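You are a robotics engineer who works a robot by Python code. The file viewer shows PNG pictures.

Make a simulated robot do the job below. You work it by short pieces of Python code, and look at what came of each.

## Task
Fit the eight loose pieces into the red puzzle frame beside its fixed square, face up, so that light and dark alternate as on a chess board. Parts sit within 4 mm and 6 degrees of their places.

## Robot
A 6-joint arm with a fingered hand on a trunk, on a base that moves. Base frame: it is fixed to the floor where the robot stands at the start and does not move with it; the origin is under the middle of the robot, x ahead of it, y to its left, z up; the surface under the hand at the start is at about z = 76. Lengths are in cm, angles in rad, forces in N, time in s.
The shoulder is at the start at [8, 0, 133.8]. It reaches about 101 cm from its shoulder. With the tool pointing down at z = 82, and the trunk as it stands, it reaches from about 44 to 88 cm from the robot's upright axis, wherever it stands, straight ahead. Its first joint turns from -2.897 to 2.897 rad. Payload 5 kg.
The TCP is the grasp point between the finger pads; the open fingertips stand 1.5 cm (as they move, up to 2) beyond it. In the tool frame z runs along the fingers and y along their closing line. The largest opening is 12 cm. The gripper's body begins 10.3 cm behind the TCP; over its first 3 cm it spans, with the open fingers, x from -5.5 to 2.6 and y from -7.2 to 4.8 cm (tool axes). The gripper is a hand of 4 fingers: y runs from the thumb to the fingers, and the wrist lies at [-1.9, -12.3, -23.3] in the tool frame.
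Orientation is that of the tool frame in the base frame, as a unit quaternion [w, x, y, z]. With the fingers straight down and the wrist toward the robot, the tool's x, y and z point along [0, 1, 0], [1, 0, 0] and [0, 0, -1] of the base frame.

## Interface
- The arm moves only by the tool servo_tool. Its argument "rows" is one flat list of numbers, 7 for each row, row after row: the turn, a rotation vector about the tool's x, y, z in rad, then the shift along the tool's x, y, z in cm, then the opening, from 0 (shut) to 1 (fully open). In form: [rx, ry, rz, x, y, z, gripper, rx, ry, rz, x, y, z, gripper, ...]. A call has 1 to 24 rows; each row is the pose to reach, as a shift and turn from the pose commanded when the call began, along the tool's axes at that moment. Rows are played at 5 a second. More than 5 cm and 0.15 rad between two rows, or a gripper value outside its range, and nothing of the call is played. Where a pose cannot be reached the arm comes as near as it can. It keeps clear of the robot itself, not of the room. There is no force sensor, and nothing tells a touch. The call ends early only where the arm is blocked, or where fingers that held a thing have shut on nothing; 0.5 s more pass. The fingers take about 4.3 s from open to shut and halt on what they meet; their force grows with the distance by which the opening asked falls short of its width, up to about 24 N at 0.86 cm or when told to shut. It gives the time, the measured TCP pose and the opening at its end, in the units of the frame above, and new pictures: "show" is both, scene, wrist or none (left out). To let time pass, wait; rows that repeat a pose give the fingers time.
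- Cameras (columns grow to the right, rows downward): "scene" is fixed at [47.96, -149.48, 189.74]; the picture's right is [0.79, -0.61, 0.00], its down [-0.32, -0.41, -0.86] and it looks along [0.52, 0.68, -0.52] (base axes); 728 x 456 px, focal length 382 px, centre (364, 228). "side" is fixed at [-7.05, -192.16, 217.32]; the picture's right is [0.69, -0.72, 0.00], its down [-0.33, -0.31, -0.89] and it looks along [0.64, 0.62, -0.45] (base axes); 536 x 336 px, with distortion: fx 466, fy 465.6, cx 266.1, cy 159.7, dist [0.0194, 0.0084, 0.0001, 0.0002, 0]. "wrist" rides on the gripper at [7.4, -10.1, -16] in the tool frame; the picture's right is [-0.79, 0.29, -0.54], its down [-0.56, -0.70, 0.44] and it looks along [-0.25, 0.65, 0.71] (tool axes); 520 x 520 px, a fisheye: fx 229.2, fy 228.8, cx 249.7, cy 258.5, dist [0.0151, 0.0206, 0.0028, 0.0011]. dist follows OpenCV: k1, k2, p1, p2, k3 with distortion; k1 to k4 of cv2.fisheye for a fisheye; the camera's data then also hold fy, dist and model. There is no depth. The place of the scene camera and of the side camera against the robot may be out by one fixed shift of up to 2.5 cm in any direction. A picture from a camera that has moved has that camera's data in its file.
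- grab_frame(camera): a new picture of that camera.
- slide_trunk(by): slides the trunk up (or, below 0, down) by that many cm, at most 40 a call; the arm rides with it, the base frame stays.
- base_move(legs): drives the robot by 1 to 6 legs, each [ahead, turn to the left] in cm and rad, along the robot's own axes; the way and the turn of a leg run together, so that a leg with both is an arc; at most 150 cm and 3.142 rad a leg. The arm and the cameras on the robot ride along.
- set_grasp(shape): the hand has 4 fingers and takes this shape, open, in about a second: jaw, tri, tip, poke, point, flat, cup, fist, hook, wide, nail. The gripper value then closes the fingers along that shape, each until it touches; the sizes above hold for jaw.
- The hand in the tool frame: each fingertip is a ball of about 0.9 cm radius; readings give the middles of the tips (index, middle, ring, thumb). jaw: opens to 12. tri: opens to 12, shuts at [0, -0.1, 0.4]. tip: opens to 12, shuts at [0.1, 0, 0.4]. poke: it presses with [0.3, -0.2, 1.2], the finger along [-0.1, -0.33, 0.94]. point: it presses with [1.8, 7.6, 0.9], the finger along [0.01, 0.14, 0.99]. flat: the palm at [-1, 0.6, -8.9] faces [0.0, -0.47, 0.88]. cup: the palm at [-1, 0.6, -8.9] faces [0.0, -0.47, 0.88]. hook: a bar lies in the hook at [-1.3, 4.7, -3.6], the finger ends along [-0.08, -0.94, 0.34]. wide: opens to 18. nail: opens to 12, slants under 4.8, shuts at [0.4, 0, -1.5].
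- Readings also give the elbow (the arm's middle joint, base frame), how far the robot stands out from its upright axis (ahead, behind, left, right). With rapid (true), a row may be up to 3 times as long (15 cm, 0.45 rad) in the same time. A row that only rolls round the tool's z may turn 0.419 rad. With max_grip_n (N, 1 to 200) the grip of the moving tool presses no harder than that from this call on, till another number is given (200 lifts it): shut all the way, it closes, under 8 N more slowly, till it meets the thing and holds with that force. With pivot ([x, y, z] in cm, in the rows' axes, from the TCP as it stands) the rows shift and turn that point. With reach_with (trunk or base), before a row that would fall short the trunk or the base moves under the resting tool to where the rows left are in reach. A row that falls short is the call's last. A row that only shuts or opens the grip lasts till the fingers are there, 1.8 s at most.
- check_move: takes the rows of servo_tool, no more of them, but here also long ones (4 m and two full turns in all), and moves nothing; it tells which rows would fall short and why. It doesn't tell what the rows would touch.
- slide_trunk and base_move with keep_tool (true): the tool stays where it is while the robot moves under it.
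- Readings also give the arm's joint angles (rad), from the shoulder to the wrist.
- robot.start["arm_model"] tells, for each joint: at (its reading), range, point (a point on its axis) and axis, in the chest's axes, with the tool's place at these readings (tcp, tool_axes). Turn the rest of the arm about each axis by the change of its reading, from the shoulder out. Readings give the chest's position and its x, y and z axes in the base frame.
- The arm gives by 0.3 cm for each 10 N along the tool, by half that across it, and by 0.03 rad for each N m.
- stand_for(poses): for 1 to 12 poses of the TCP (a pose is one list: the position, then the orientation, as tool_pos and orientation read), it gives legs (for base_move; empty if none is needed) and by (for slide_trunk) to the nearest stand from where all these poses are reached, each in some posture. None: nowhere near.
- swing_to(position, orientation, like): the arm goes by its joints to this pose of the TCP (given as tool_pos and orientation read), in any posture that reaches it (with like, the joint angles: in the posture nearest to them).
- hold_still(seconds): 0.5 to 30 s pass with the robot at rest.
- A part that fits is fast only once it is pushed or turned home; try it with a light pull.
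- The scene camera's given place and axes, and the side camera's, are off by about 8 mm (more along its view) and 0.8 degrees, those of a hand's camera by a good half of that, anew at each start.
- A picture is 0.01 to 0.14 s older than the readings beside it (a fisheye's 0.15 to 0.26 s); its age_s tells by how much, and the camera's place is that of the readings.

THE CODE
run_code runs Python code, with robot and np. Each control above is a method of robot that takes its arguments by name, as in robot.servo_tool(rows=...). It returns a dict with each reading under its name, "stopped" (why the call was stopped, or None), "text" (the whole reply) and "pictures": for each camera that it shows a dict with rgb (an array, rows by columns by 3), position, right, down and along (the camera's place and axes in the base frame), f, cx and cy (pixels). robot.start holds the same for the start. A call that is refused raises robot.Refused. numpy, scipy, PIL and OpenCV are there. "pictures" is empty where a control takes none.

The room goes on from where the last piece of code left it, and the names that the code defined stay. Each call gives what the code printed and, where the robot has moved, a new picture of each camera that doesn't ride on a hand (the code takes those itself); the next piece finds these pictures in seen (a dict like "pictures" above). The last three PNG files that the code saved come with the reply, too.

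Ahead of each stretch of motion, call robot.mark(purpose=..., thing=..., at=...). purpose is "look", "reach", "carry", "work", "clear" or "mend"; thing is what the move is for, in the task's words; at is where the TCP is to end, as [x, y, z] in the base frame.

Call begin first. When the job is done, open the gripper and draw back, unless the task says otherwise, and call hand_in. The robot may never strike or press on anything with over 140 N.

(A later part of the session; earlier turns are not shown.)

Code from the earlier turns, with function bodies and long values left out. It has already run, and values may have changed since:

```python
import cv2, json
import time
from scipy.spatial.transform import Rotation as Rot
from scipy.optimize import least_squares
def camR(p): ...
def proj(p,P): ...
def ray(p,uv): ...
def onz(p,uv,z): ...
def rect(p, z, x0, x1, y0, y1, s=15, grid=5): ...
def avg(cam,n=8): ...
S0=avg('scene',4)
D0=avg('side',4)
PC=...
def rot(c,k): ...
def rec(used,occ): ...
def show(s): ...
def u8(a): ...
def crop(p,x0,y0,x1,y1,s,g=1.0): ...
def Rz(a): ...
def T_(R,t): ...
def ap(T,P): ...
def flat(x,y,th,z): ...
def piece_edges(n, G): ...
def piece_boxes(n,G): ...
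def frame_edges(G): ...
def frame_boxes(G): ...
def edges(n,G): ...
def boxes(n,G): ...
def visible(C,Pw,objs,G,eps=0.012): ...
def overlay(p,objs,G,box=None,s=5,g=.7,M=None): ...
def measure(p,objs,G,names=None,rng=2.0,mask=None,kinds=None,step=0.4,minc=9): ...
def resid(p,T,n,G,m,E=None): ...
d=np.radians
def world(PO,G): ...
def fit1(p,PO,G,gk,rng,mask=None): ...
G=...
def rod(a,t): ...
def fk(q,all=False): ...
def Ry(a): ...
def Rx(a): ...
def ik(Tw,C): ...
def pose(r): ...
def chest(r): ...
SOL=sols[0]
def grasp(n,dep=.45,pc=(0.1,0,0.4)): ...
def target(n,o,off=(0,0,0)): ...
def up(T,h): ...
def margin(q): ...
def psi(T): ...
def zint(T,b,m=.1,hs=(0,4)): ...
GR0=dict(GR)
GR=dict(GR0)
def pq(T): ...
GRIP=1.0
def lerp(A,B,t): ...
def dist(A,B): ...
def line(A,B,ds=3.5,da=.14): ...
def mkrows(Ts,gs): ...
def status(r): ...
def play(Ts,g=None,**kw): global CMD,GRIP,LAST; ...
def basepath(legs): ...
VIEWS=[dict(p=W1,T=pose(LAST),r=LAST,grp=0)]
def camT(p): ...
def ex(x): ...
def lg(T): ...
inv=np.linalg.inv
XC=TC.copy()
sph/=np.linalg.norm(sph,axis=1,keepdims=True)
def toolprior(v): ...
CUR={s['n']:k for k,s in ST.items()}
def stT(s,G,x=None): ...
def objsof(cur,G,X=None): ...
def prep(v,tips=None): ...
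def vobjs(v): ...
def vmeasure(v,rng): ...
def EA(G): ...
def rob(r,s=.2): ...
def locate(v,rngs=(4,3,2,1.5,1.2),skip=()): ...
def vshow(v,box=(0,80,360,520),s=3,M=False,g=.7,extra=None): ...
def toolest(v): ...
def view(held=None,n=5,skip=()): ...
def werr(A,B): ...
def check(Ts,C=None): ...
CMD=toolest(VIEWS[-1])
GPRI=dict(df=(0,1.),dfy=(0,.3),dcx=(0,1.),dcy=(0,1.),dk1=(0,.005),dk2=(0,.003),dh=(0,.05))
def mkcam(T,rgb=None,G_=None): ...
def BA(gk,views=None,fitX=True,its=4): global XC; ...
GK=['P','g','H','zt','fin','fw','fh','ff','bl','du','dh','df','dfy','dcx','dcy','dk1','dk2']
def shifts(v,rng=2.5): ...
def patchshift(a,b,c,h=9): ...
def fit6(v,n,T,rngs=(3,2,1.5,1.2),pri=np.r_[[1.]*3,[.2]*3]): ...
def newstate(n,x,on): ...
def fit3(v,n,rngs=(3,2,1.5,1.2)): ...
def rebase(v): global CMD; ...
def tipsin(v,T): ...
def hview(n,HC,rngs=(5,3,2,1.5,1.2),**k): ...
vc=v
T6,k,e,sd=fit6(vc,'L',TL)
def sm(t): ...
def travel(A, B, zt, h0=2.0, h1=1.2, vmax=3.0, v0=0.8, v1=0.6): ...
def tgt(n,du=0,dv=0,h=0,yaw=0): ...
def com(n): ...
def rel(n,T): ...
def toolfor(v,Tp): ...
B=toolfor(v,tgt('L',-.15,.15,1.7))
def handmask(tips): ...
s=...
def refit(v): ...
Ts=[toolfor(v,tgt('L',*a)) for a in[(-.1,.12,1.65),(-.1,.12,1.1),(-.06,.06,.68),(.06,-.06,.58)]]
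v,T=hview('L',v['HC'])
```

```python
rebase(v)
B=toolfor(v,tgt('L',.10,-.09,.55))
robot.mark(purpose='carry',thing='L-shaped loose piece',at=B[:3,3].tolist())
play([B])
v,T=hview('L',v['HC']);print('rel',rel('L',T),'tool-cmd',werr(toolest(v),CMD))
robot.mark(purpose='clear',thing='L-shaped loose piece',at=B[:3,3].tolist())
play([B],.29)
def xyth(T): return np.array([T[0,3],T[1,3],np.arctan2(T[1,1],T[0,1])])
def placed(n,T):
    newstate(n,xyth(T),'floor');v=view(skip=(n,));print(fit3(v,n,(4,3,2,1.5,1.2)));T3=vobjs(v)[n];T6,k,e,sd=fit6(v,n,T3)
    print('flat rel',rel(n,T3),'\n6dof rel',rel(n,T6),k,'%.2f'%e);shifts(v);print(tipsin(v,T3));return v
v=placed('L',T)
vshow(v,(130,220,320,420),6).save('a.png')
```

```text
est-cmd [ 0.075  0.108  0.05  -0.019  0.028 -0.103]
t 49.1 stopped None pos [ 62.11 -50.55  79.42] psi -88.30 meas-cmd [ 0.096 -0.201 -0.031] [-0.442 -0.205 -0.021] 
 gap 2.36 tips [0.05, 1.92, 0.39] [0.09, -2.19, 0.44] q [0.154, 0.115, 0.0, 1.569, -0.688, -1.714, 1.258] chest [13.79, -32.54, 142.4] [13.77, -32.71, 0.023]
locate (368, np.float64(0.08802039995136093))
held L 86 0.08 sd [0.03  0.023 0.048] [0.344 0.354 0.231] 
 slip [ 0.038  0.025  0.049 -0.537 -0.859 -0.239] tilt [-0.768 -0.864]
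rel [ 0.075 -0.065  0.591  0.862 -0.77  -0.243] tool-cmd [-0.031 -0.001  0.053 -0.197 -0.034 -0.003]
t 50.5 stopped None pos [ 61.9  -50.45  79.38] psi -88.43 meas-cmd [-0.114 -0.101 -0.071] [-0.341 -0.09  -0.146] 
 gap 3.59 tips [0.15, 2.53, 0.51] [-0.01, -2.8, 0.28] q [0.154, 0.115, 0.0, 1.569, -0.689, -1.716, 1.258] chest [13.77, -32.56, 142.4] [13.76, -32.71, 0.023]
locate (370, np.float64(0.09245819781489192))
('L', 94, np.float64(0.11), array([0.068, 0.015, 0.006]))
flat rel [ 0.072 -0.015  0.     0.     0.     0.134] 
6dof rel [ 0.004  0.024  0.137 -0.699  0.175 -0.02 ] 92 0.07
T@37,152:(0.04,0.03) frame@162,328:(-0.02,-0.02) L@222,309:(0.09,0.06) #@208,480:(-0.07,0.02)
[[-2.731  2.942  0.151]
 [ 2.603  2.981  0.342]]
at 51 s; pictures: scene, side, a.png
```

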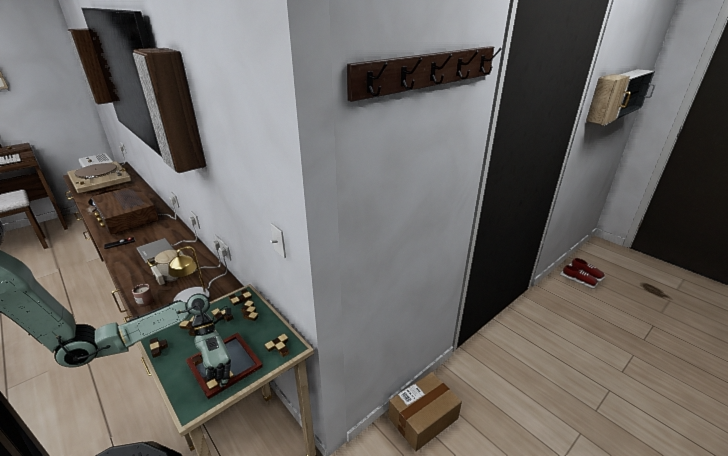

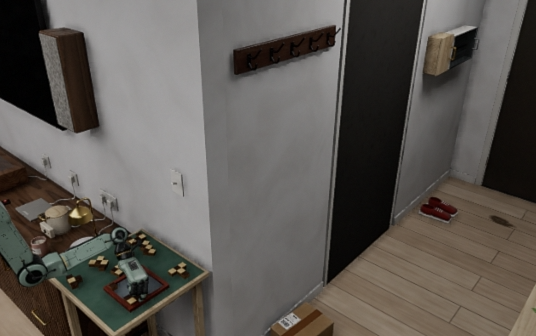

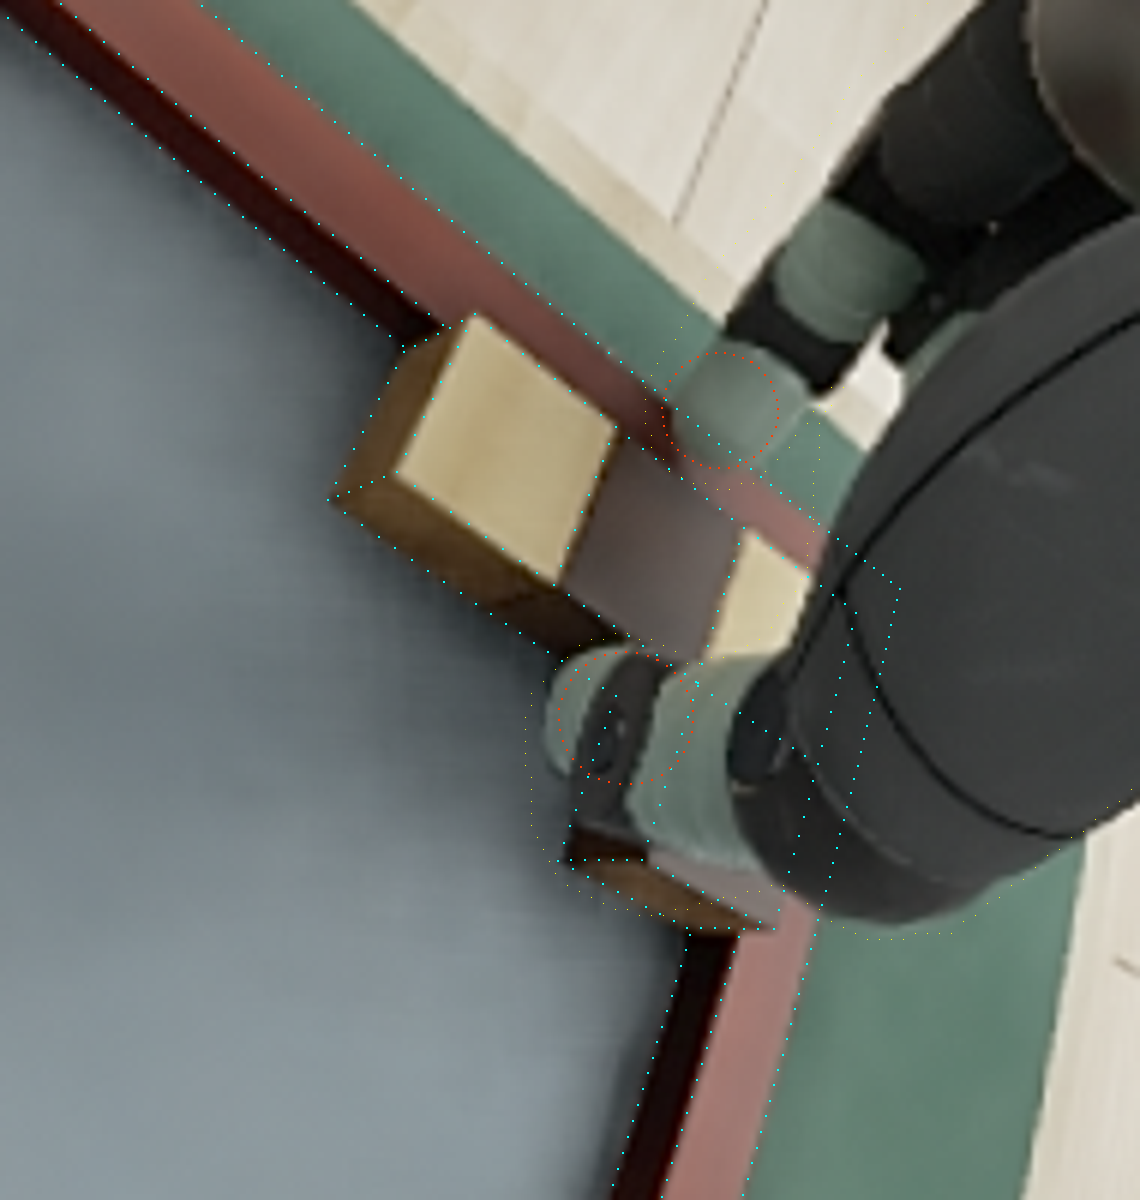

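```python
def stT(s,G,x=None):
    x=s['x'] if x is None else x
    return flat(*x,G['zt']+{'table':G['H'],'self':0,'floor':G['H']+G['ff']+G['dh']}[s['on']])
def target(n,o,off=(0,0,0)):
    k,du,dv=SOL[n][:3]
    return o['frame']@T_(Rz(k*np.pi/2),np.array([(du-2.5)*G['P'],(dv-2.5)*G['P'],G['ff']+G['dh']+G['H']])+off)
print(fit3(v,'L'),rel('L',vobjs(v)['L']))
# align fixed cameras with the start layout
o0=objsof(VIEWS[0]['cur'],G)
def aligncam(p,sh):
    p=dict(p,position=p['position']+np.array(sh));E=EA(G)
    for rng in(2.5,2,1.5,1.2):
        M=measure(p,o0,G,rng=rng,kinds=['tl','in','fot'])
        r=least_squares(lambda x:np.concatenate([rob(resid(dict(p,position=p['position']+x),o0[n],n,G,m,E[n]),.4) for n,m in M.items()]),np.zeros(3));p['position']=p['position']+r.x
    print(p['position'],np.median(np.abs(r.fun)));return p
SA=aligncam(S0,[.8,2.6,0]);DA=aligncam(D0,[-1,1.6,0])
def tri(obs):
    A=0;b=0
    for p,uv in obs:
        r=ray(p,uv);M=np.eye(3)-np.outer(r,r);A=A+M;b=b+M@p['position']
    X=np.linalg.solve(A,b);return X,[np.round(proj(p,X)-uv,1) for p,uv in obs]
crop(seen['scene'],150,230,230,320,10,.7).save('a.png');crop(seen['side'],55,180,125,270,10,.7).save('b.png');crop(VIEWS[2]['p'],0,20,160,200,6,.7).save('c.png')
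```

```text
('L', 92, np.float64(0.1), array([0.08 , 0.116, 0.005])) [-0.023  0.066  0.     0.     0.     0.414]
[  49.498 -147.41   189.927] 0.2590854465103718
[  -7.646 -191.298  217.744] 0.11805312750633874
at 51 s; pictures: a.png, b.png, c.png
```

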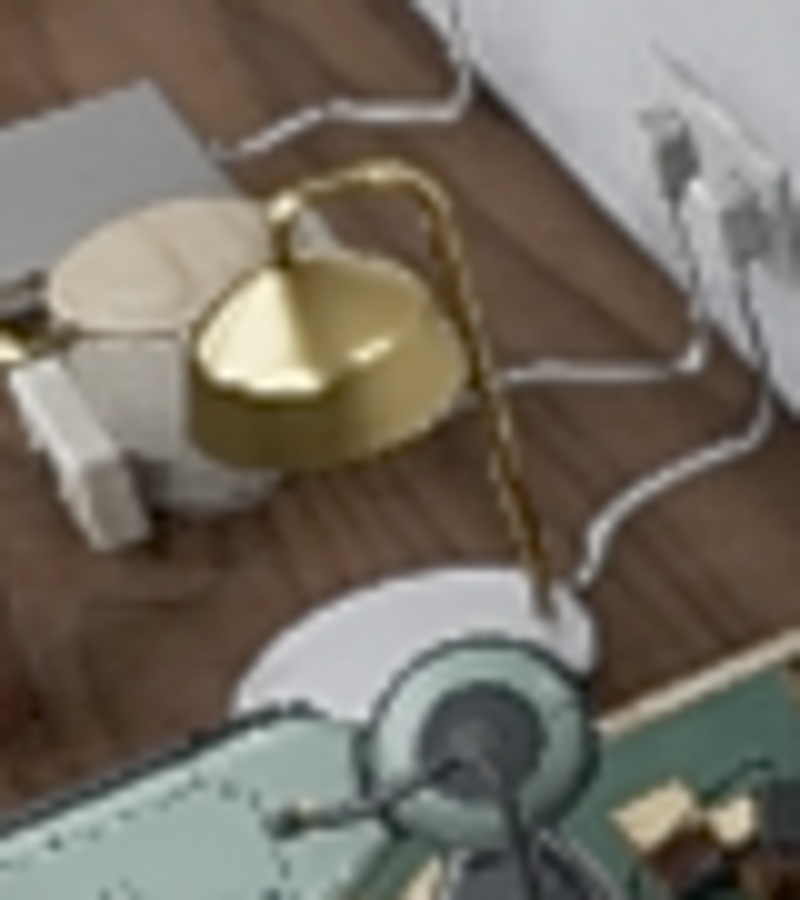

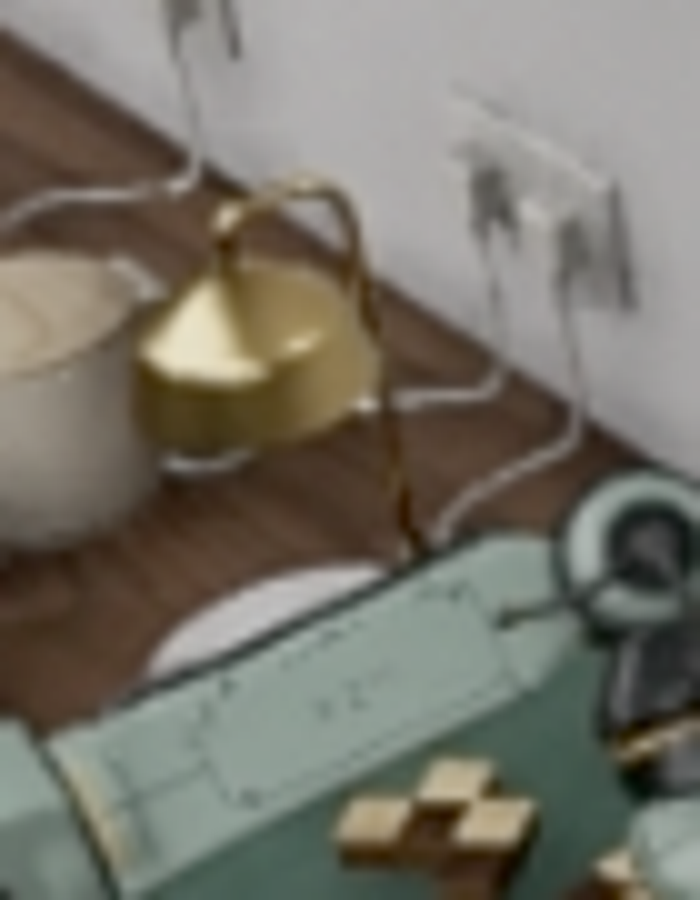

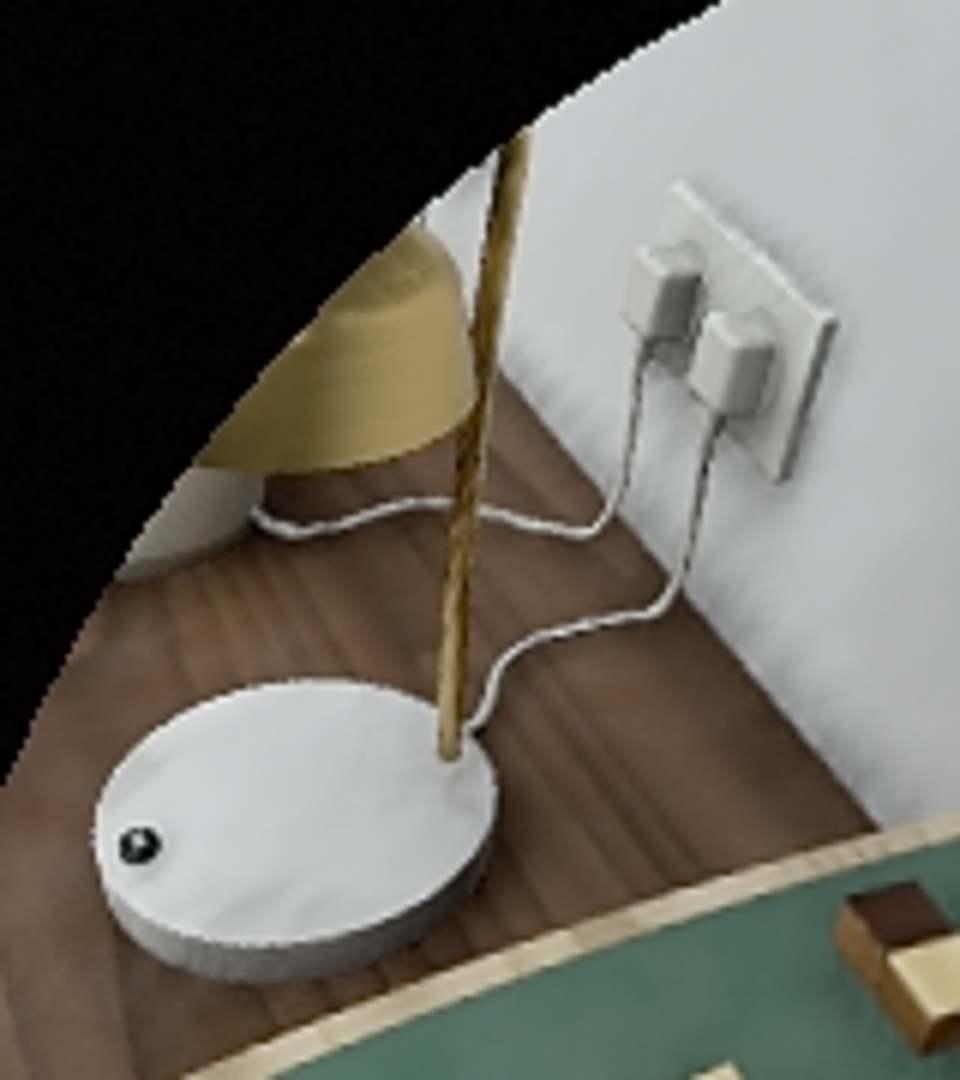

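```python
w2=mkcam(VIEWS[2]['C'])
print('stem foot',tri([(SA,(204,290.5)),(DA,(96,235)),(w2,(74.5,145.5))]))
print('shade right low',tri([(SA,(197,267)),(DA,(92.7,217)),(w2,(78.5,87))]))
print('shade top',tri([(SA,(177.8,256)),(DA,(77.3,206.5))]))
print('arc top',tri([(SA,(188,246.5)),(DA,(85.5,198))]))
print('socket corner',tri([(DA,(115.7,197.8)),(w2,(138,72.5))]))
b=(13.8,-32.6,.0266);O=objsof(CUR,G)
opts={'S':[(.5,.08,0,0,2),(.5,.08,0,5,2),(.5,.08,180,0,2)],'U':[(1,1,180,l,1) for l in(8,12,16)],'V':[(.5,.15,0,0,2),(.5,.15,0,5,2)],
'T':[(1,1,180,12,3)]+[(1,1,0,l,3) for l in(-8,-12)],'W':[(.92,.5,90,0,2),(.5,.92,0,0,2)],'t':[(0,.15,180,0,3)],'F':[(.08,.5,90,0,2),(0,0,0,0,3)]}
for n in opts:
    for g in opts[n]:
        GR[n]=g;A=O[n]@grasp(n);B=target(n,O)@grasp(n)
        print(n,g,round(psi(A)),round(psi(B)),zint(A,b,.07),zint(B,b,.07))
GR=dict(GR0)
```

```text
stem foot (array([73.967,  6.123, 74.424]), [array([-1.3, -1. ]), array([1.4, 2.2]), array([ 0.4, -3.2])])
shade right low (array([74.533,  8.2  , 85.738]), [array([0. , 0.2]), array([ 0.1, -0.3]), array([-0.2,  0.4])])
shade top (array([68.493,  9.103, 94.107]), [array([-0. , -0.1]), array([0.1, 0.1])])
arc top (array([73.595, 10.048, 96.376]), [array([0., 0.]), array([ 0.1, -0. ])])
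socket corner (array([93.194, 18.67 , 84.121]), [array([0.1, 0. ]), array([-0., -0.])])
S (0.5, 0.08, 0, 0, 2) -87 92 (140, 151) (147, 156)
S (0.5, 0.08, 0, 5, 2) -87 92 (141, 148) (146, 156)
S (0.5, 0.08, 180, 0, 2) 93 -88 (128, 152) (134, 156)
U (1, 1, 180, 8, 1) 90 -88 (116, 143) (141, 156)
U (1, 1, 180, 12, 1) 90 -88 (116, 145) (143, 156)
U (1, 1, 180, 16, 1) 90 -88 (116, 147) (144, 154)
V (0.5, 0.15, 0, 0, 2) -77 92 (138, 156) (145, 156)
V (0.5, 0.15, 0, 5, 2) -77 92 (140, 156) (144, 156)
T (1, 1, 180, 12, 3) 92 -88 (122, 133) (144, 156)
T (1, 1, 0, -8, 3) -88 92 (116, 148) (146, 155)
T (1, 1, 0, -12, 3) -88 92 (116, 149) (147, 153)
W (0.92, 0.5, 90, 0, 2) 33 92 (116, 154) (144, 152)
W (0.5, 0.92, 0, 0, 2) -57 2 (119, 149) (120, 156)
t (0, 0.15, 180, 0, 3) 82 -88 (131, 156) (130, 156)
F (0.08, 0.5, 90, 0, 2) 42 2 (119, 156) (117, 156)
F (0, 0, 0, 0, 3) -48 -88 (132, 156) (134, 156)
at 51 s; pictures: none, as the robot has not moved
```

```python
print(tipsin(VIEWS[4],vobjs(VIEWS[4])['L']))
rebase(v)
robot.mark(purpose='clear',thing='L-shaped loose piece',at=up(CMD,5)[:3,3].tolist())
r=robot.slide_trunk(by=5);LAST=r;CMD=up(CMD,5);status(r)
v=view();shifts(v);rebase(v)
NAME={'L':'L-shaped loose piece','S':'S-shaped loose piece','U':'U-shaped loose piece','V':'three-square loose piece','T':'large T-shaped loose piece','W':'W-shaped loose piece','t':'small T-shaped loose piece','F':'F-shaped loose piece'}
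PCN=(0,-.08,.42);DEP=dict(S=.42,U=.45,V=.45,T=.45,W=.45,t=.45,F=.42)
def gpose(n): return objsof(CUR,G)[n]@grasp(n,DEP[n],PCN)
def approach(n,g,zt=None,hov=2.6,h0=1.5):
    A=gpose(n);zt=zt or A[2,3]+5.;Ts=travel(CMD,up(A,hov),zt,h0,.6,vmax=3.5,v0=1.2,v1=.8);assert check(Ts)>.02
    robot.mark(purpose='reach',thing=NAME[n],at=A[:3,3].tolist())
    play(Ts,[GRIP]+[g]*(len(Ts)-1))
    v=view();shifts(v);print('tool-cmd',werr(toolest(v),CMD));print(tipsin(v,vobjs(v)[n]));return v
v=approach('S',.57,CMD[2,3],h0=0)
vshow(v,(0,40,400,520)).save('a.png')
```

```text
[[-5.555  2.716  0.818]
 [ 0.19   2.865  1.172]]
est-cmd [-0.133 -0.086  0.005 -0.271  0.044 -0.061]
t 51.7 stopped None pos [ 62.04 -50.4   84.15] psi -88.32 meas-cmd [ 0.159  0.034 -0.306] [0.052 0.096 0.016] 
 gap 3.55 tips [-0.03, 2.7, 0.5] [-0.05, -2.61, 0.36] q [0.155, 0.115, 0.0, 1.559, -0.686, -1.707, 1.264] chest [13.82, -32.54, 147.78] [13.77, -32.71, 0.023]
locate (481, np.float64(0.08765264350483278))
T@32,186:(0.00,0.02) frame@152,358:(-0.04,-0.02) L@196,325:(0.17,0.04) #@175,461:(-0.08,0.31)
est-cmd [-0.03  -0.025 -0.241  0.157  0.15  -0.038]
rows 13 min margin 0.18 at 6
t 54.8 stopped None pos [ 73.34 -17.13  80.77] psi -86.68 meas-cmd [-0.151  0.157  0.029] [-0.236  0.222 -0.06 ] 
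 gap 6.8 tips [0.1, 4.31, 0.45] [0.0, -4.51, 0.39] q [-0.483, 0.517, 0.0, 0.866, -0.578, -1.684, 2.044] chest [13.82, -32.53, 147.79] [13.76, -32.71, 0.023]
locate (781, np.float64(0.11293079196061881))
U@93,284:(-0.12,0.08) W@164,217:(-0.07,-0.06) T@241,145:(-0.06,0.04) S@218,302:(0.07,-0.05) F@299,391:(-0.04,-0.15) t@357,392:(-0.14,-0.26) frame@281,190:(0.18,-0.02)
tool-cmd [-0.102 -0.018  0.191 -0.385  0.317 -0.115]
[[ 5.801  0.21   2.368]
 [-3.019  0.127  2.372]]
at 55 s; pictures: scene, side, a.png
```

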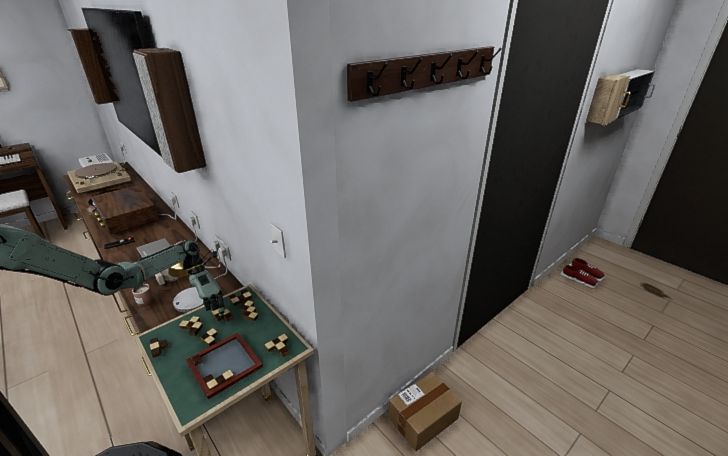

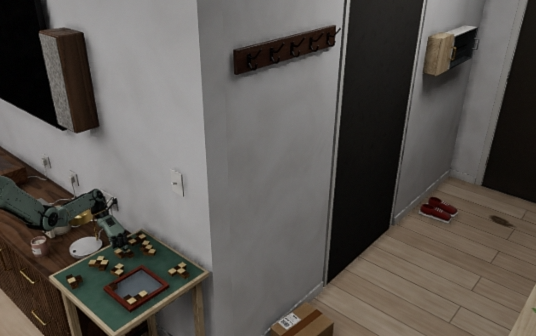

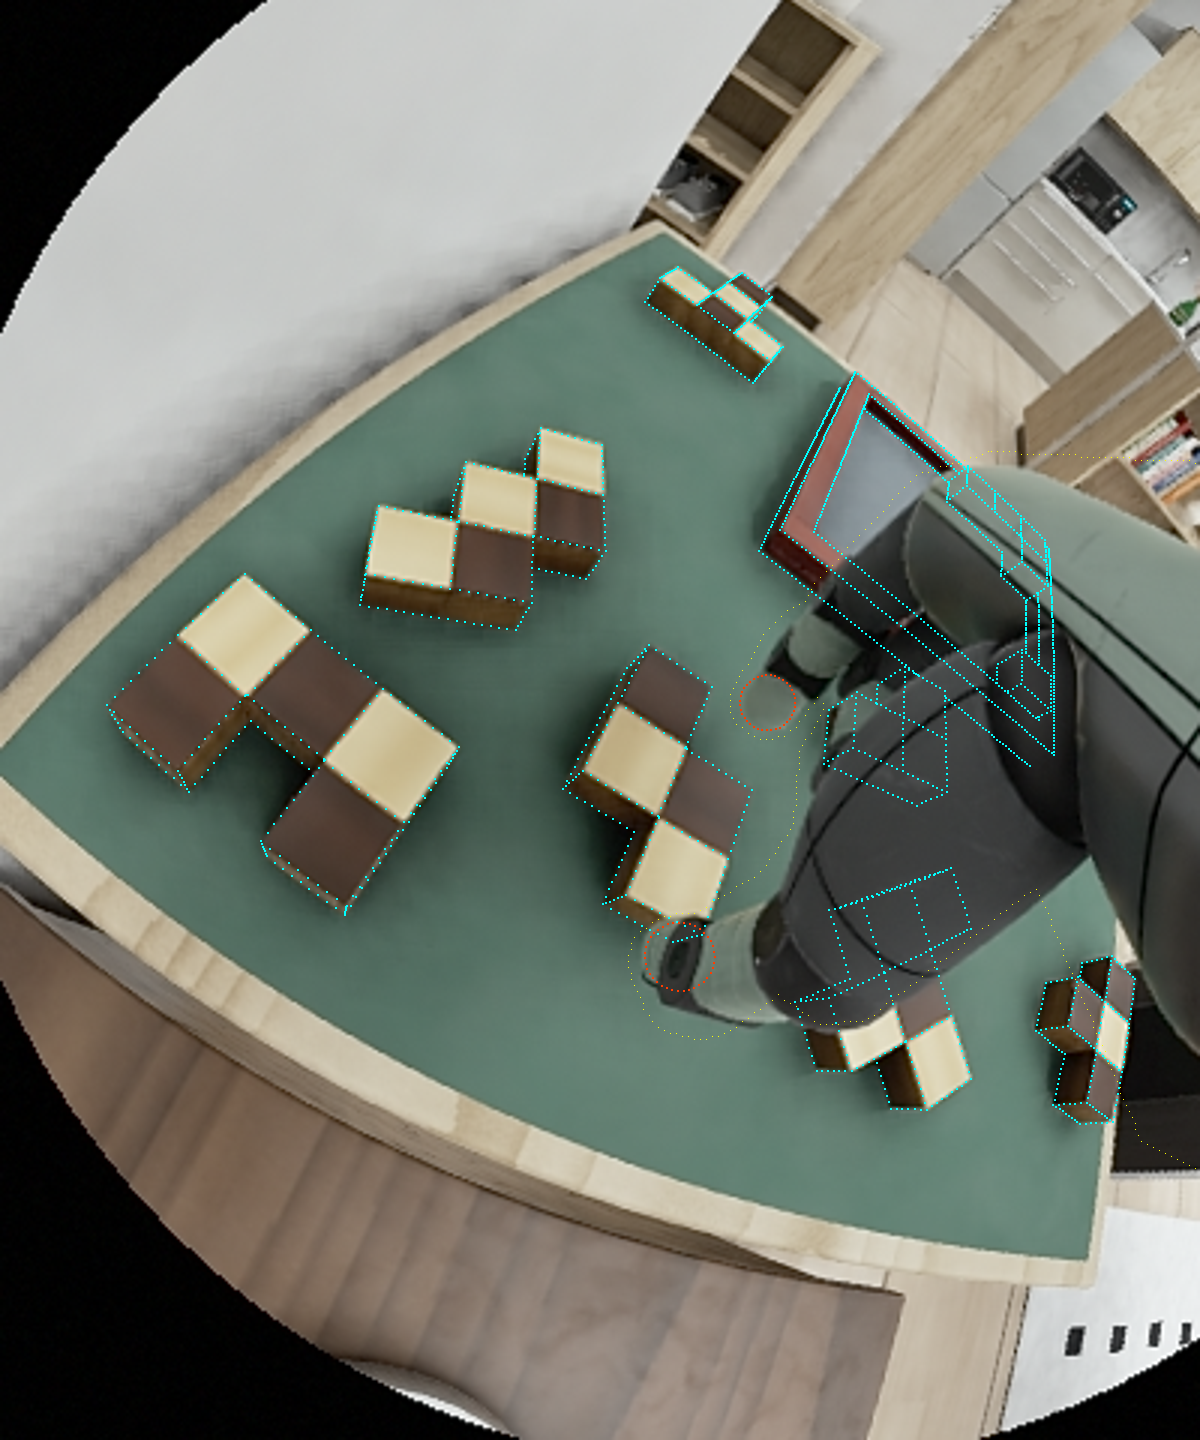

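```python
def rBA(rng=1.3,views=None):
    views=views or VIEWS
    for w in views: vmeasure(w,rng)
    print(BA(GK,views))
t=time.time();rBA();print(time.time()-t,'L',rel('L',objsof(CUR,G)['L']))
def pick(n,v,force=8):
    rebase(v);A=gpose(n);h=CMD[2,3]-A[2,3]
    robot.mark(purpose='reach',thing=NAME[n],at=A[:3,3].tolist())
    play([up(A,a) for a in(h*.62,h*.27,h*.06,-.05)])
    v=view(skip=(n,));shifts(v);T0=vobjs(v)[n];print('tool-goal',werr(toolest(v),A));print(tipsin(v,T0))
    Tb=fit6(v,n,T0);print('bias',werr(Tb[0],T0),Tb[1:3])
    vshow(v,(150,220,320,400),6).save('a.png')
    assert abs(werr(toolest(v),A)[2])<.25 and Tb[2]<.2 and np.linalg.norm(werr(Tb[0],T0)[:3])<.3
    play([CMD],0.0,max_grip_n=force);del CUR[n]
    v,T=hview(n,inv(v['C'])@T0);print('moved',werr(T,T0));print(tipsin(v,T))
    vshow(v,(150,220,320,400),6).save('b.png');return v
v=pick('S',v)
```

```text
BA med [0.09 0.08 0.09 0.09 0.11 0.11 0.1  0.11 0.1  0.08 0.09 0.09 0.09 0.11] {'P': '2.799(0.005)', 'g': '0.043(0.002)', 'H': '1.889(0.006)', 'zt': '76.157(0.120)', 'fin': '8.476(0.014)', 'fw': '1.547(0.003)', 'fh': '1.774(0.010)', 'ff': '0.683(0.011)', 'bl': '0.073(0.009)', 'du': '-0.013(0.008)', 'dh': '0.162(0.014)', 'df': '-0.564(0.168)', 'dfy': '0.305(0.069)', 'dcx': '-0.036(0.228)', 'dcy': '-0.558(0.277)', 'dk1': '0.002(0.001)', 'dk2': '-0.001(0.001)'} 
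 cam in tool [  6.995  -9.364 -15.825] tcp shift [-0.328  0.751  0.2  ] [-0.084  0.314  0.065]
2.2530338764190674 L [-0.017  0.048  0.     0.     0.     0.401]
est-cmd [-0.086  0.072  0.168 -0.334  0.244 -0.108]
t 55.8 stopped None pos [ 73.75 -17.27  77.74] psi -86.22 meas-cmd [ 0.274 -0.021 -0.257] [ 0.233 -0.108  0.241] 
 gap 6.8 tips [0.1, 4.31, 0.45] [0.0, -4.51, 0.39] q [-0.478, 0.557, 0.0, 0.705, -0.574, -1.567, 2.103] chest [13.82, -32.54, 147.79] [13.76, -32.71, 0.023]
locate (676, np.float64(0.11015273359581287))
U@90,272:(0.00,0.06) W@173,201:(-0.00,-0.12) T@252,133:(-0.15,0.02) S@230,292:(-0.02,-0.07) F@321,384:(-0.03,-0.12) frame@297,181:(0.04,0.08)
tool-goal [ 0.057 -0.149 -0.132  0.147 -0.1    0.259]
[[ 5.94   0.392 -0.592]
 [-2.88   0.252 -0.511]]
bias [-0.005 -0.031 -0.034  0.114 -0.116 -0.003] (108, np.float64(0.0770455120126367))
t 57.3 stopped None pos [ 73.71 -17.27  77.74] psi -86.22 meas-cmd [ 0.234 -0.021 -0.257] [ 0.233 -0.108  0.241] 
 gap 4.91 tips [-0.07, 3.47, 0.53] [-0.02, -3.47, 0.26] q [-0.478, 0.555, 0.0, 0.707, -0.574, -1.569, 2.101] chest [13.81, -32.53, 147.79] [13.77, -32.71, 0.023]
locate (680, np.float64(0.10877860087135292))
held S 89 0.09 sd [0.051 0.03  0.088] [0.395 0.393 0.267] 
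 slip [-0.131 -0.209  0.062 -0.156 -0.076  0.422] tilt [0.101 0.183]
moved [-0.004 -0.14  -0.053 -0.089 -0.189  0.437]
[[ 4.9    0.326 -0.747]
 [-2.038  0.395 -0.441]]
at 57 s; pictures: scene, side, a.png, b.png
```

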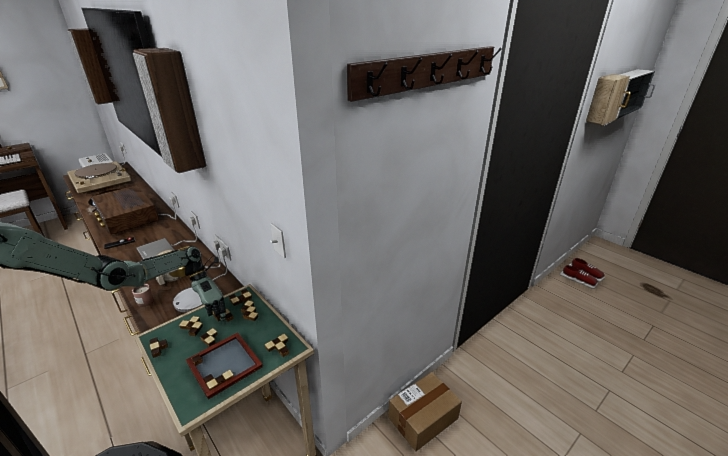

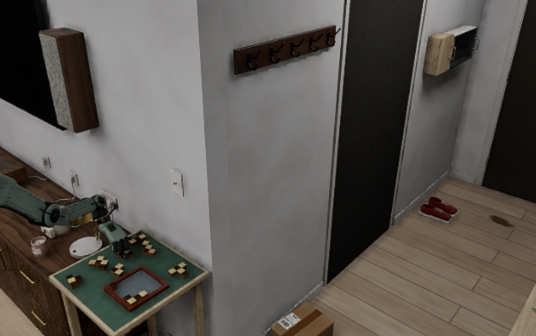

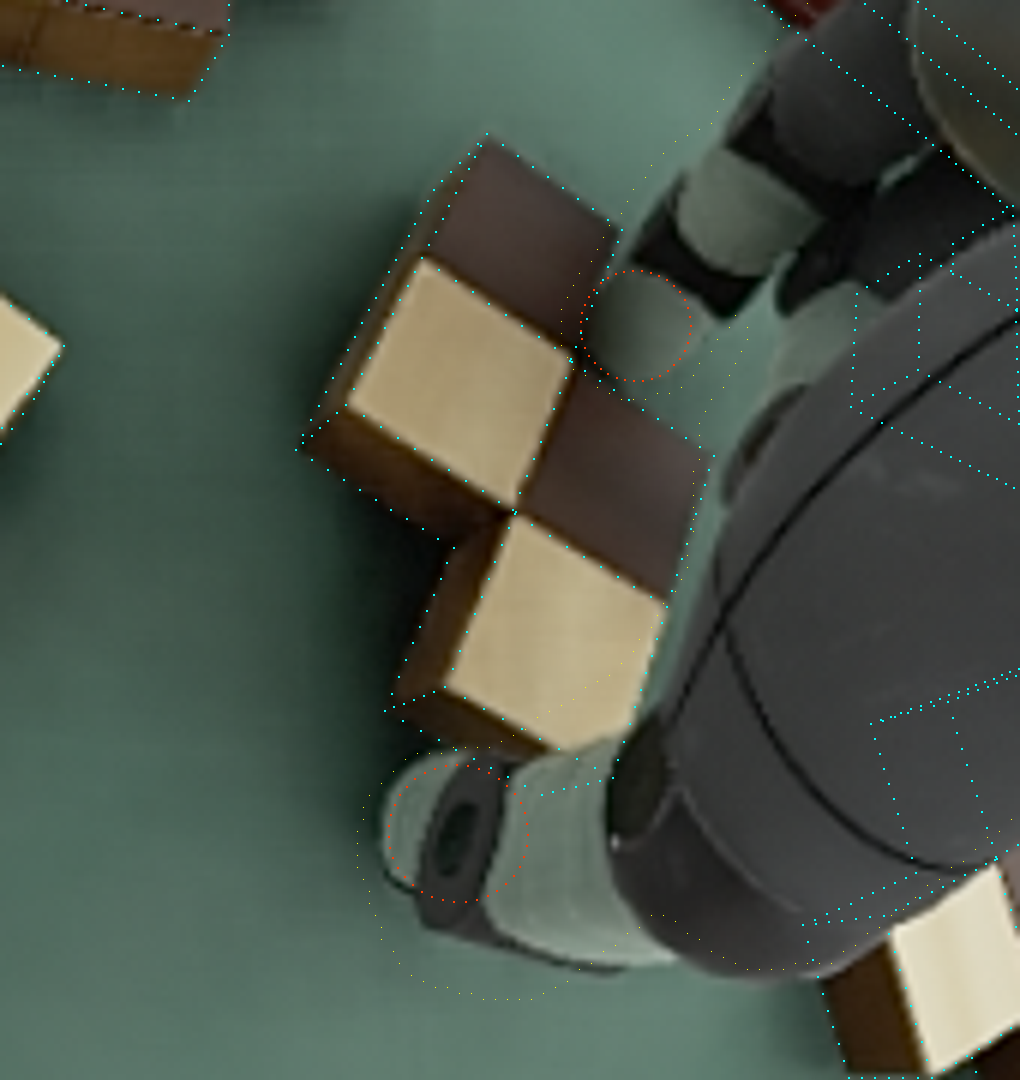

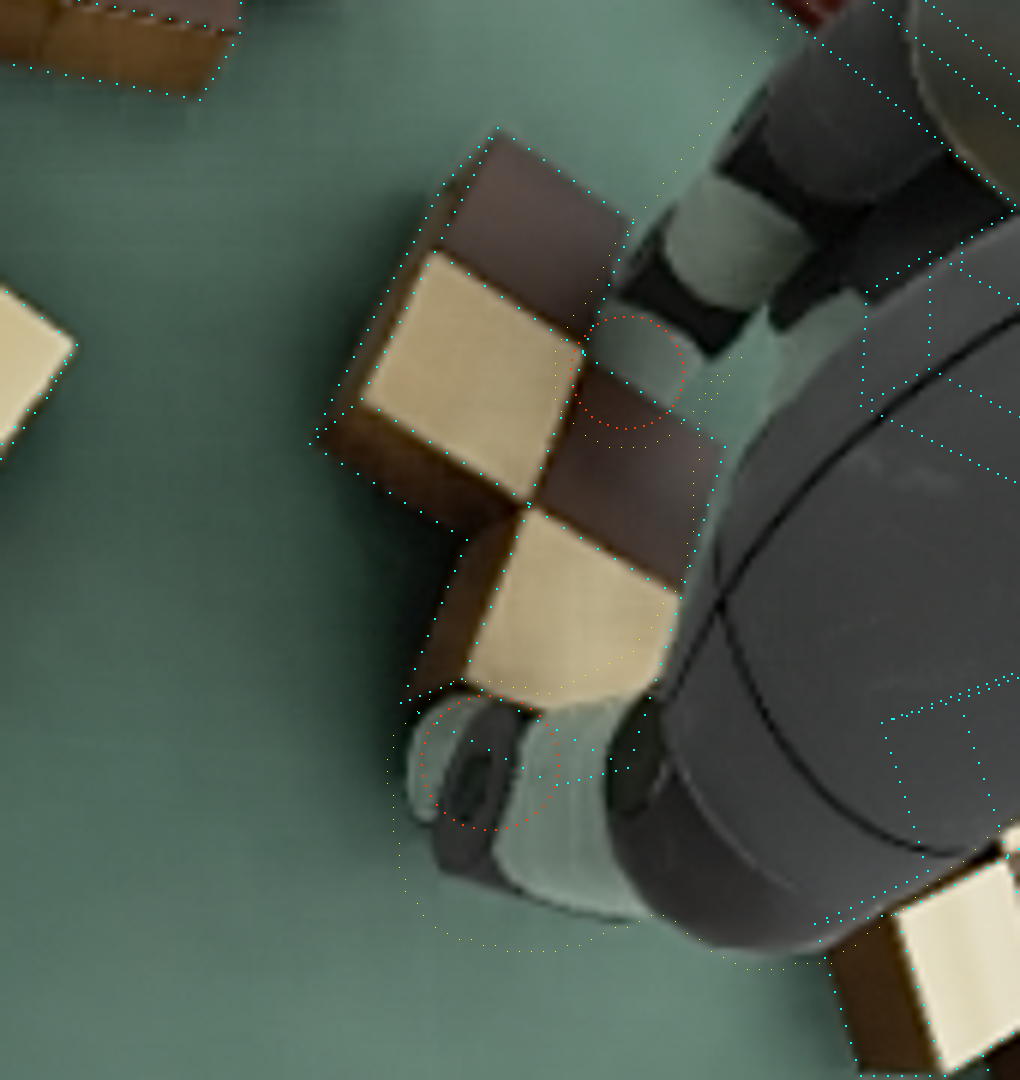

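```python
def carry(v,du,dv,h,lift=4.2):
    n=v['held'];rebase(v)
    B=toolfor(v,tgt(n,du,dv,h));Ts=travel(CMD,B,CMD[2,3]+lift,2.2,.4);assert check(Ts)>.02
    robot.mark(purpose='carry',thing=NAME[n],at=toolfor(v,tgt(n,0,0,h-1))[:3,3].tolist())
    play(Ts)
    v,T=hview(n,v['HC']);print('rel',rel(n,T),'tool-cmd',werr(toolest(v),CMD));shifts(v);print(tipsin(v,T))
    vshow(v,(0,60,440,520)).save('a.png');vshow(v,(150,220,320,420),6).save('b.png');return v
v=carry(v,-.12,.2,2.4)
```

```text
est-cmd [ 0.185 -0.079 -0.199  0.213 -0.213  0.275]
rows 24 min margin 0.14 at 22
t 62.6 stopped None pos [ 61.57 -45.74  81.13] psi 92.18 meas-cmd [-0.137  0.149  0.037] [ 0.301 -0.032 -0.128] 
 gap 4.97 tips [-0.07, 3.47, 0.53] [-0.1, -3.55, 0.3] q [0.572, 0.298, 0.0, 1.225, 0.552, -1.871, -2.082] chest [13.83, -32.57, 147.79] [13.76, -32.71, 0.023]
locate (546, np.float64(0.11880469143837841))
held S 96 0.08 sd [0.043 0.025 0.075] [0.28  0.494 0.21 ] 
 slip [ 0.119 -0.01   0.033  0.294 -1.901  1.247] tilt [ 0.725 -1.881]
rel [-0.27   0.311  2.481  1.874  0.745  1.208] tool-cmd [ 0.013  0.185  0.072  0.53   0.056 -0.047]
T@355,411:(-0.06,0.01) F@288,190:(-0.18,-0.11) t@224,147:(0.00,0.04) frame@273,346:(0.17,-0.16) L@203,347:(-0.17,-0.08) #@244,235:(0.07,0.39) S@227,293:(0.01,-0.00)
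[[ 4.92   0.362 -0.785]
 [-2.096  0.497 -0.491]]
at 63 s; pictures: scene, side, a.png, b.png
```

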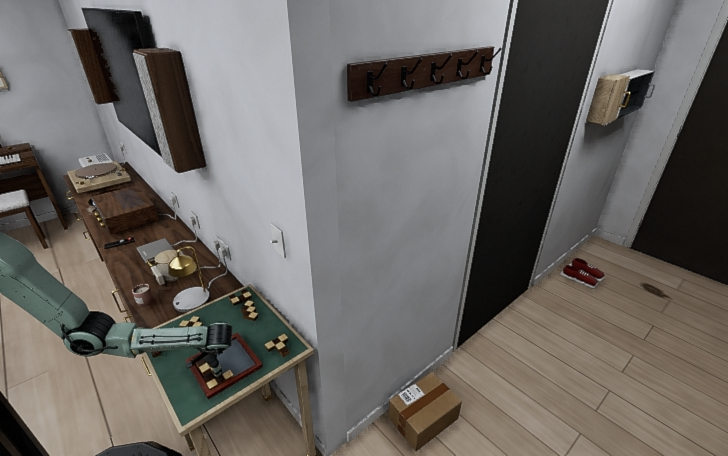

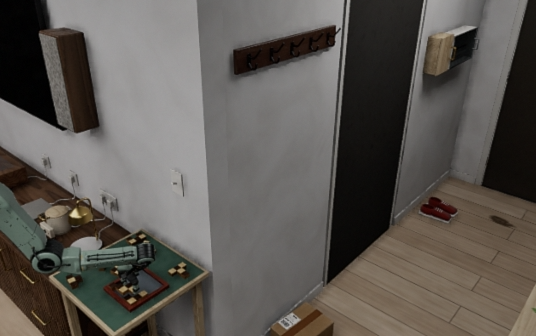

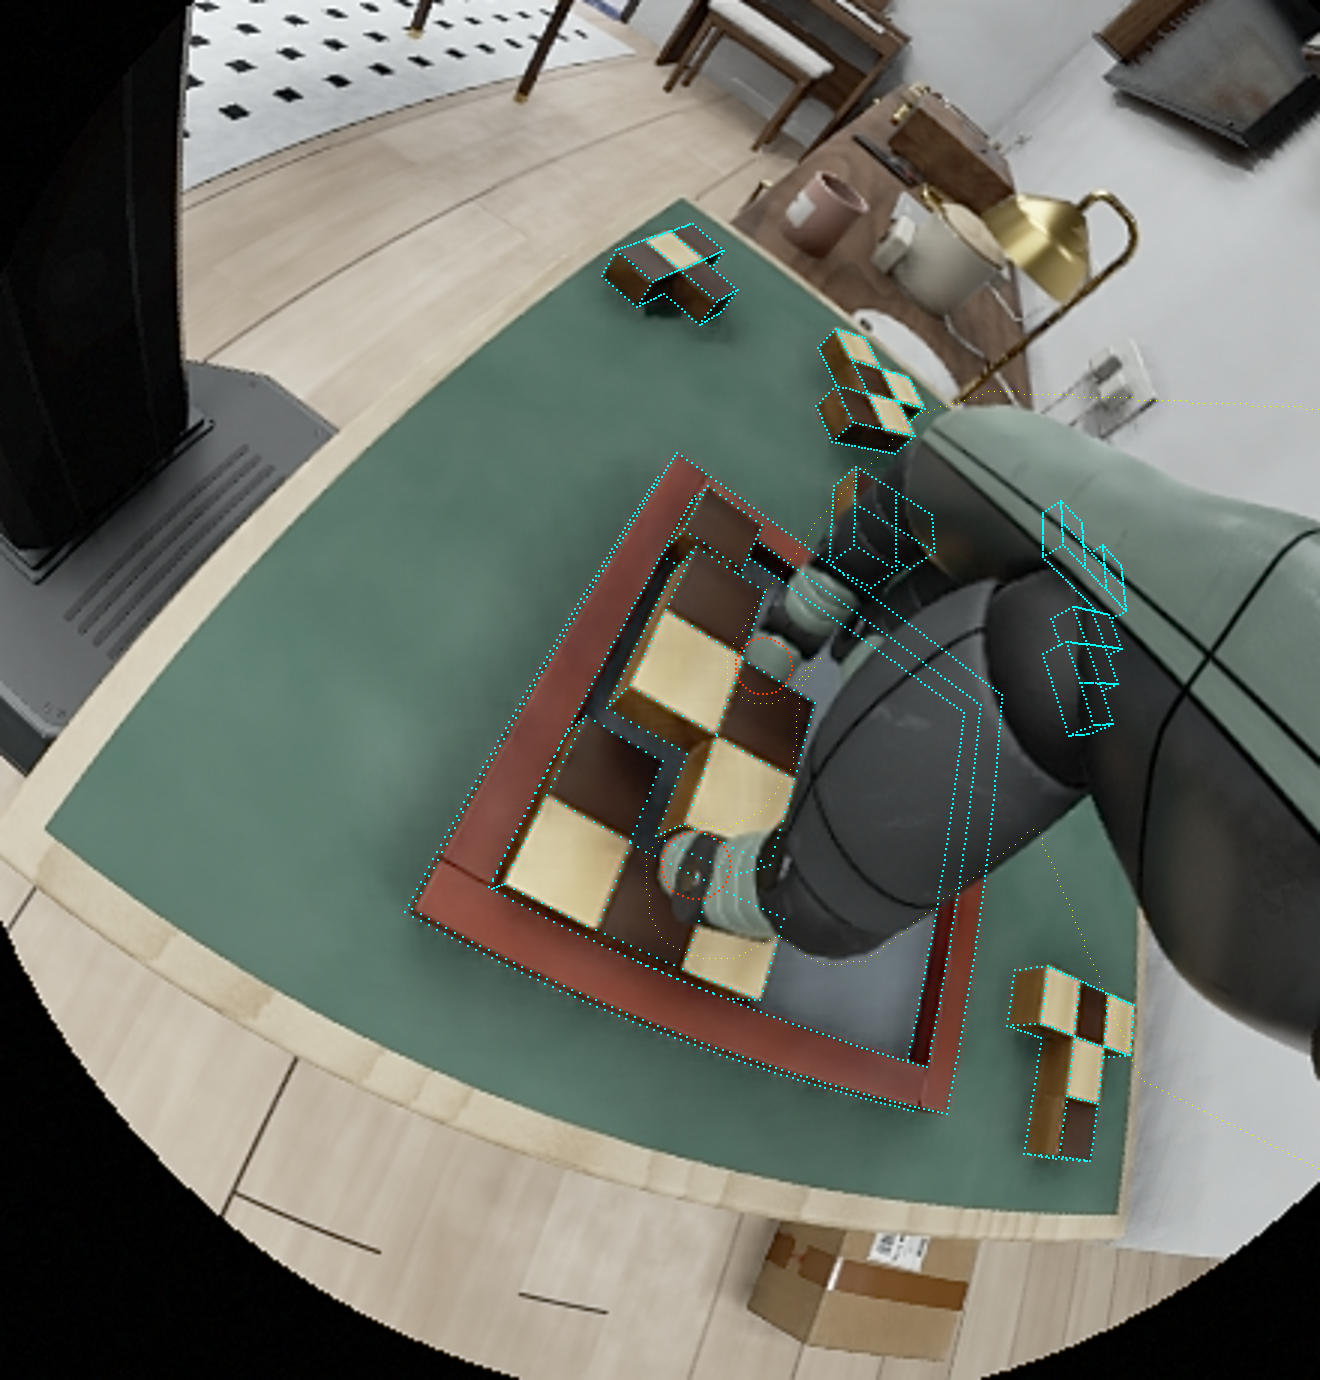

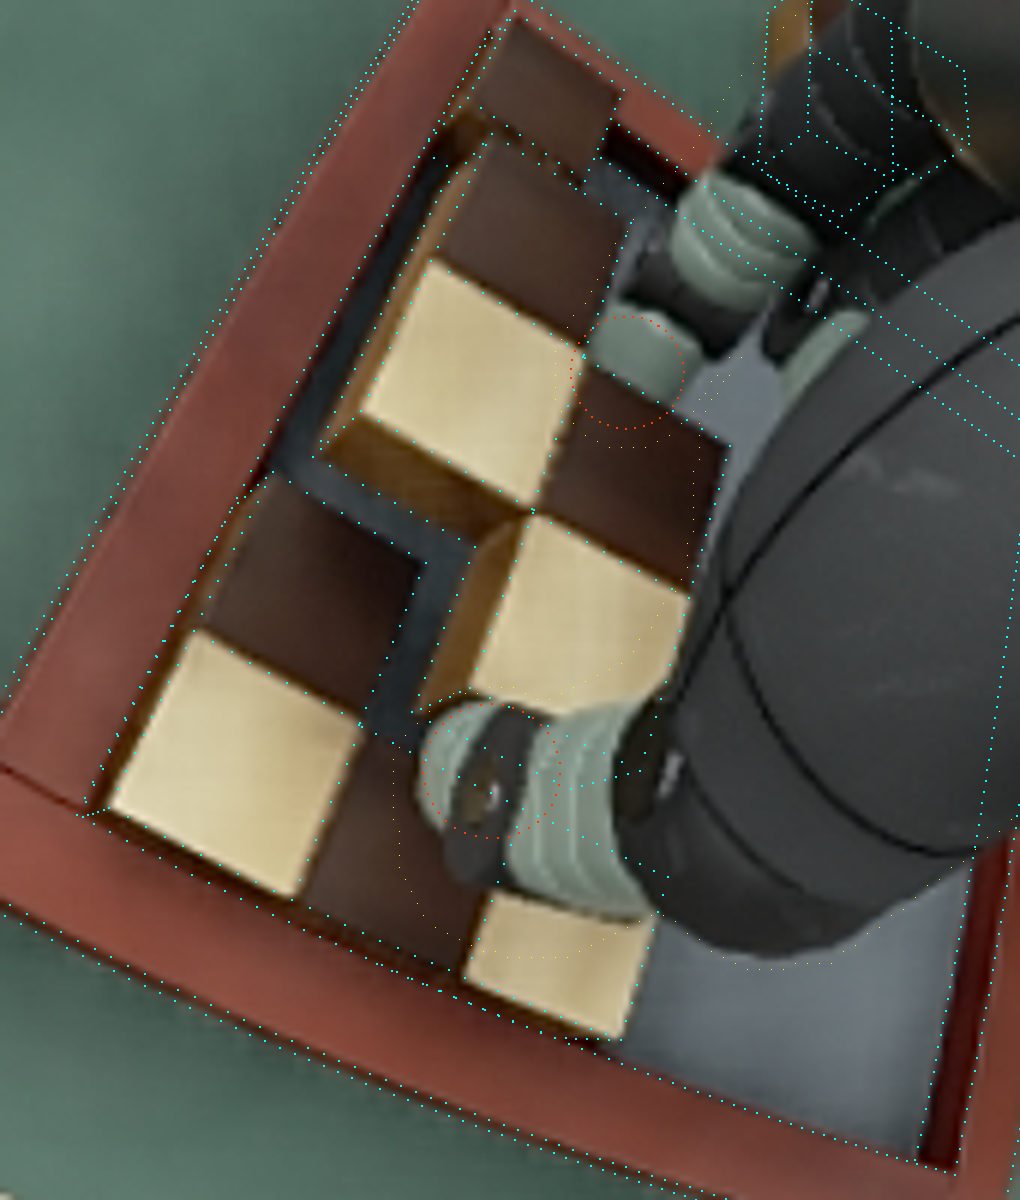

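```python
rBA(2);rBA();shifts(v);print('L',rel('L',objsof(CUR,G)['L']));T=refit(v)
for i in(0,2,3,8,10,12,13,len(VIEWS)-1):
    w=VIEWS[i];T0=vobjs(w)['frame'];Tf=fit6(w,'frame',T0,(2,1.5,1.2),np.r_[.5,.5,.002,.0002,.0002,.1]);print(i,werr(Tf[0],T0),Tf[1],'%.2f'%Tf[2])
vshow(v,(125,290,265,430),8,M=True).save('a.png');vshow(v,(170,195,300,305),8,M=True).save('b.png')
```

```text
BA med [0.09 0.08 0.08 0.1  0.11 0.11 0.11 0.11 0.1  0.08 0.09 0.09 0.09 0.1  0.11 0.11 0.12] {'P': '2.806(0.004)', 'g': '0.043(0.002)', 'H': '1.899(0.005)', 'zt': '76.113(0.117)', 'fin': '8.489(0.011)', 'fw': '1.549(0.003)', 'fh': '1.800(0.008)', 'ff': '0.712(0.008)', 'bl': '0.067(0.008)', 'du': '-0.013(0.007)', 'dh': '0.135(0.010)', 'df': '-0.752(0.149)', 'dfy': '0.398(0.061)', 'dcx': '-0.047(0.186)', 'dcy': '-0.448(0.242)', 'dk1': '0.002(0.001)', 'dk2': '-0.001(0.001)'} 
 cam in tool [  6.979  -9.37  -15.824] tcp shift [-0.353  0.745  0.198] [-0.098  0.303  0.092]
BA med [0.09 0.08 0.08 0.1  0.11 0.11 0.11 0.11 0.1  0.09 0.09 0.09 0.09 0.1  0.11 0.11 0.11] {'P': '2.806(0.004)', 'g': '0.044(0.002)', 'H': '1.898(0.005)', 'zt': '76.121(0.117)', 'fin': '8.487(0.011)', 'fw': '1.549(0.003)', 'fh': '1.795(0.008)', 'ff': '0.707(0.008)', 'bl': '0.069(0.008)', 'du': '-0.013(0.007)', 'dh': '0.134(0.010)', 'df': '-0.762(0.147)', 'dfy': '0.400(0.060)', 'dcx': '-0.052(0.184)', 'dcy': '-0.326(0.237)', 'dk1': '0.002(0.001)', 'dk2': '-0.001(0.001)'} 
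 cam in tool [  6.975  -9.374 -15.823] tcp shift [-0.359  0.737  0.2  ] [-0.083  0.298  0.097]
T@355,411:(-0.03,0.03) F@288,190:(-0.15,-0.07) t@224,148:(0.01,0.03) frame@273,346:(0.08,-0.16) L@202,346:(-0.05,-0.07) #@242,235:(0.03,0.31) S@228,292:(0.05,-0.14)
L [-0.02   0.034  0.     0.     0.     0.308]
held 95 0.08 rel [-0.279  0.311  2.486  1.897  0.704  1.189]
0 [-0.003  0.006  0.     0.001 -0.002  0.01 ] 588 0.10
2 [-0.004 -0.004 -0.001  0.002  0.001 -0.019] 576 0.09
3 [ 0.003 -0.001  0.    -0.    -0.     0.013] 182 0.08
8 [ 0.001  0.     0.    -0.001 -0.     0.025] 426 0.08
10 [ 0.001  0.     0.    -0.001  0.    -0.006] 410 0.07
12 [ 0.003 -0.001 -0.    -0.001 -0.     0.019] 430 0.07
13 [-0.011 -0.002 -0.     0.002  0.001 -0.049] 317 0.11
16 [-0.     0.018  0.     0.002  0.     0.068] 254 0.12
at 63 s; pictures: a.png, b.png
```

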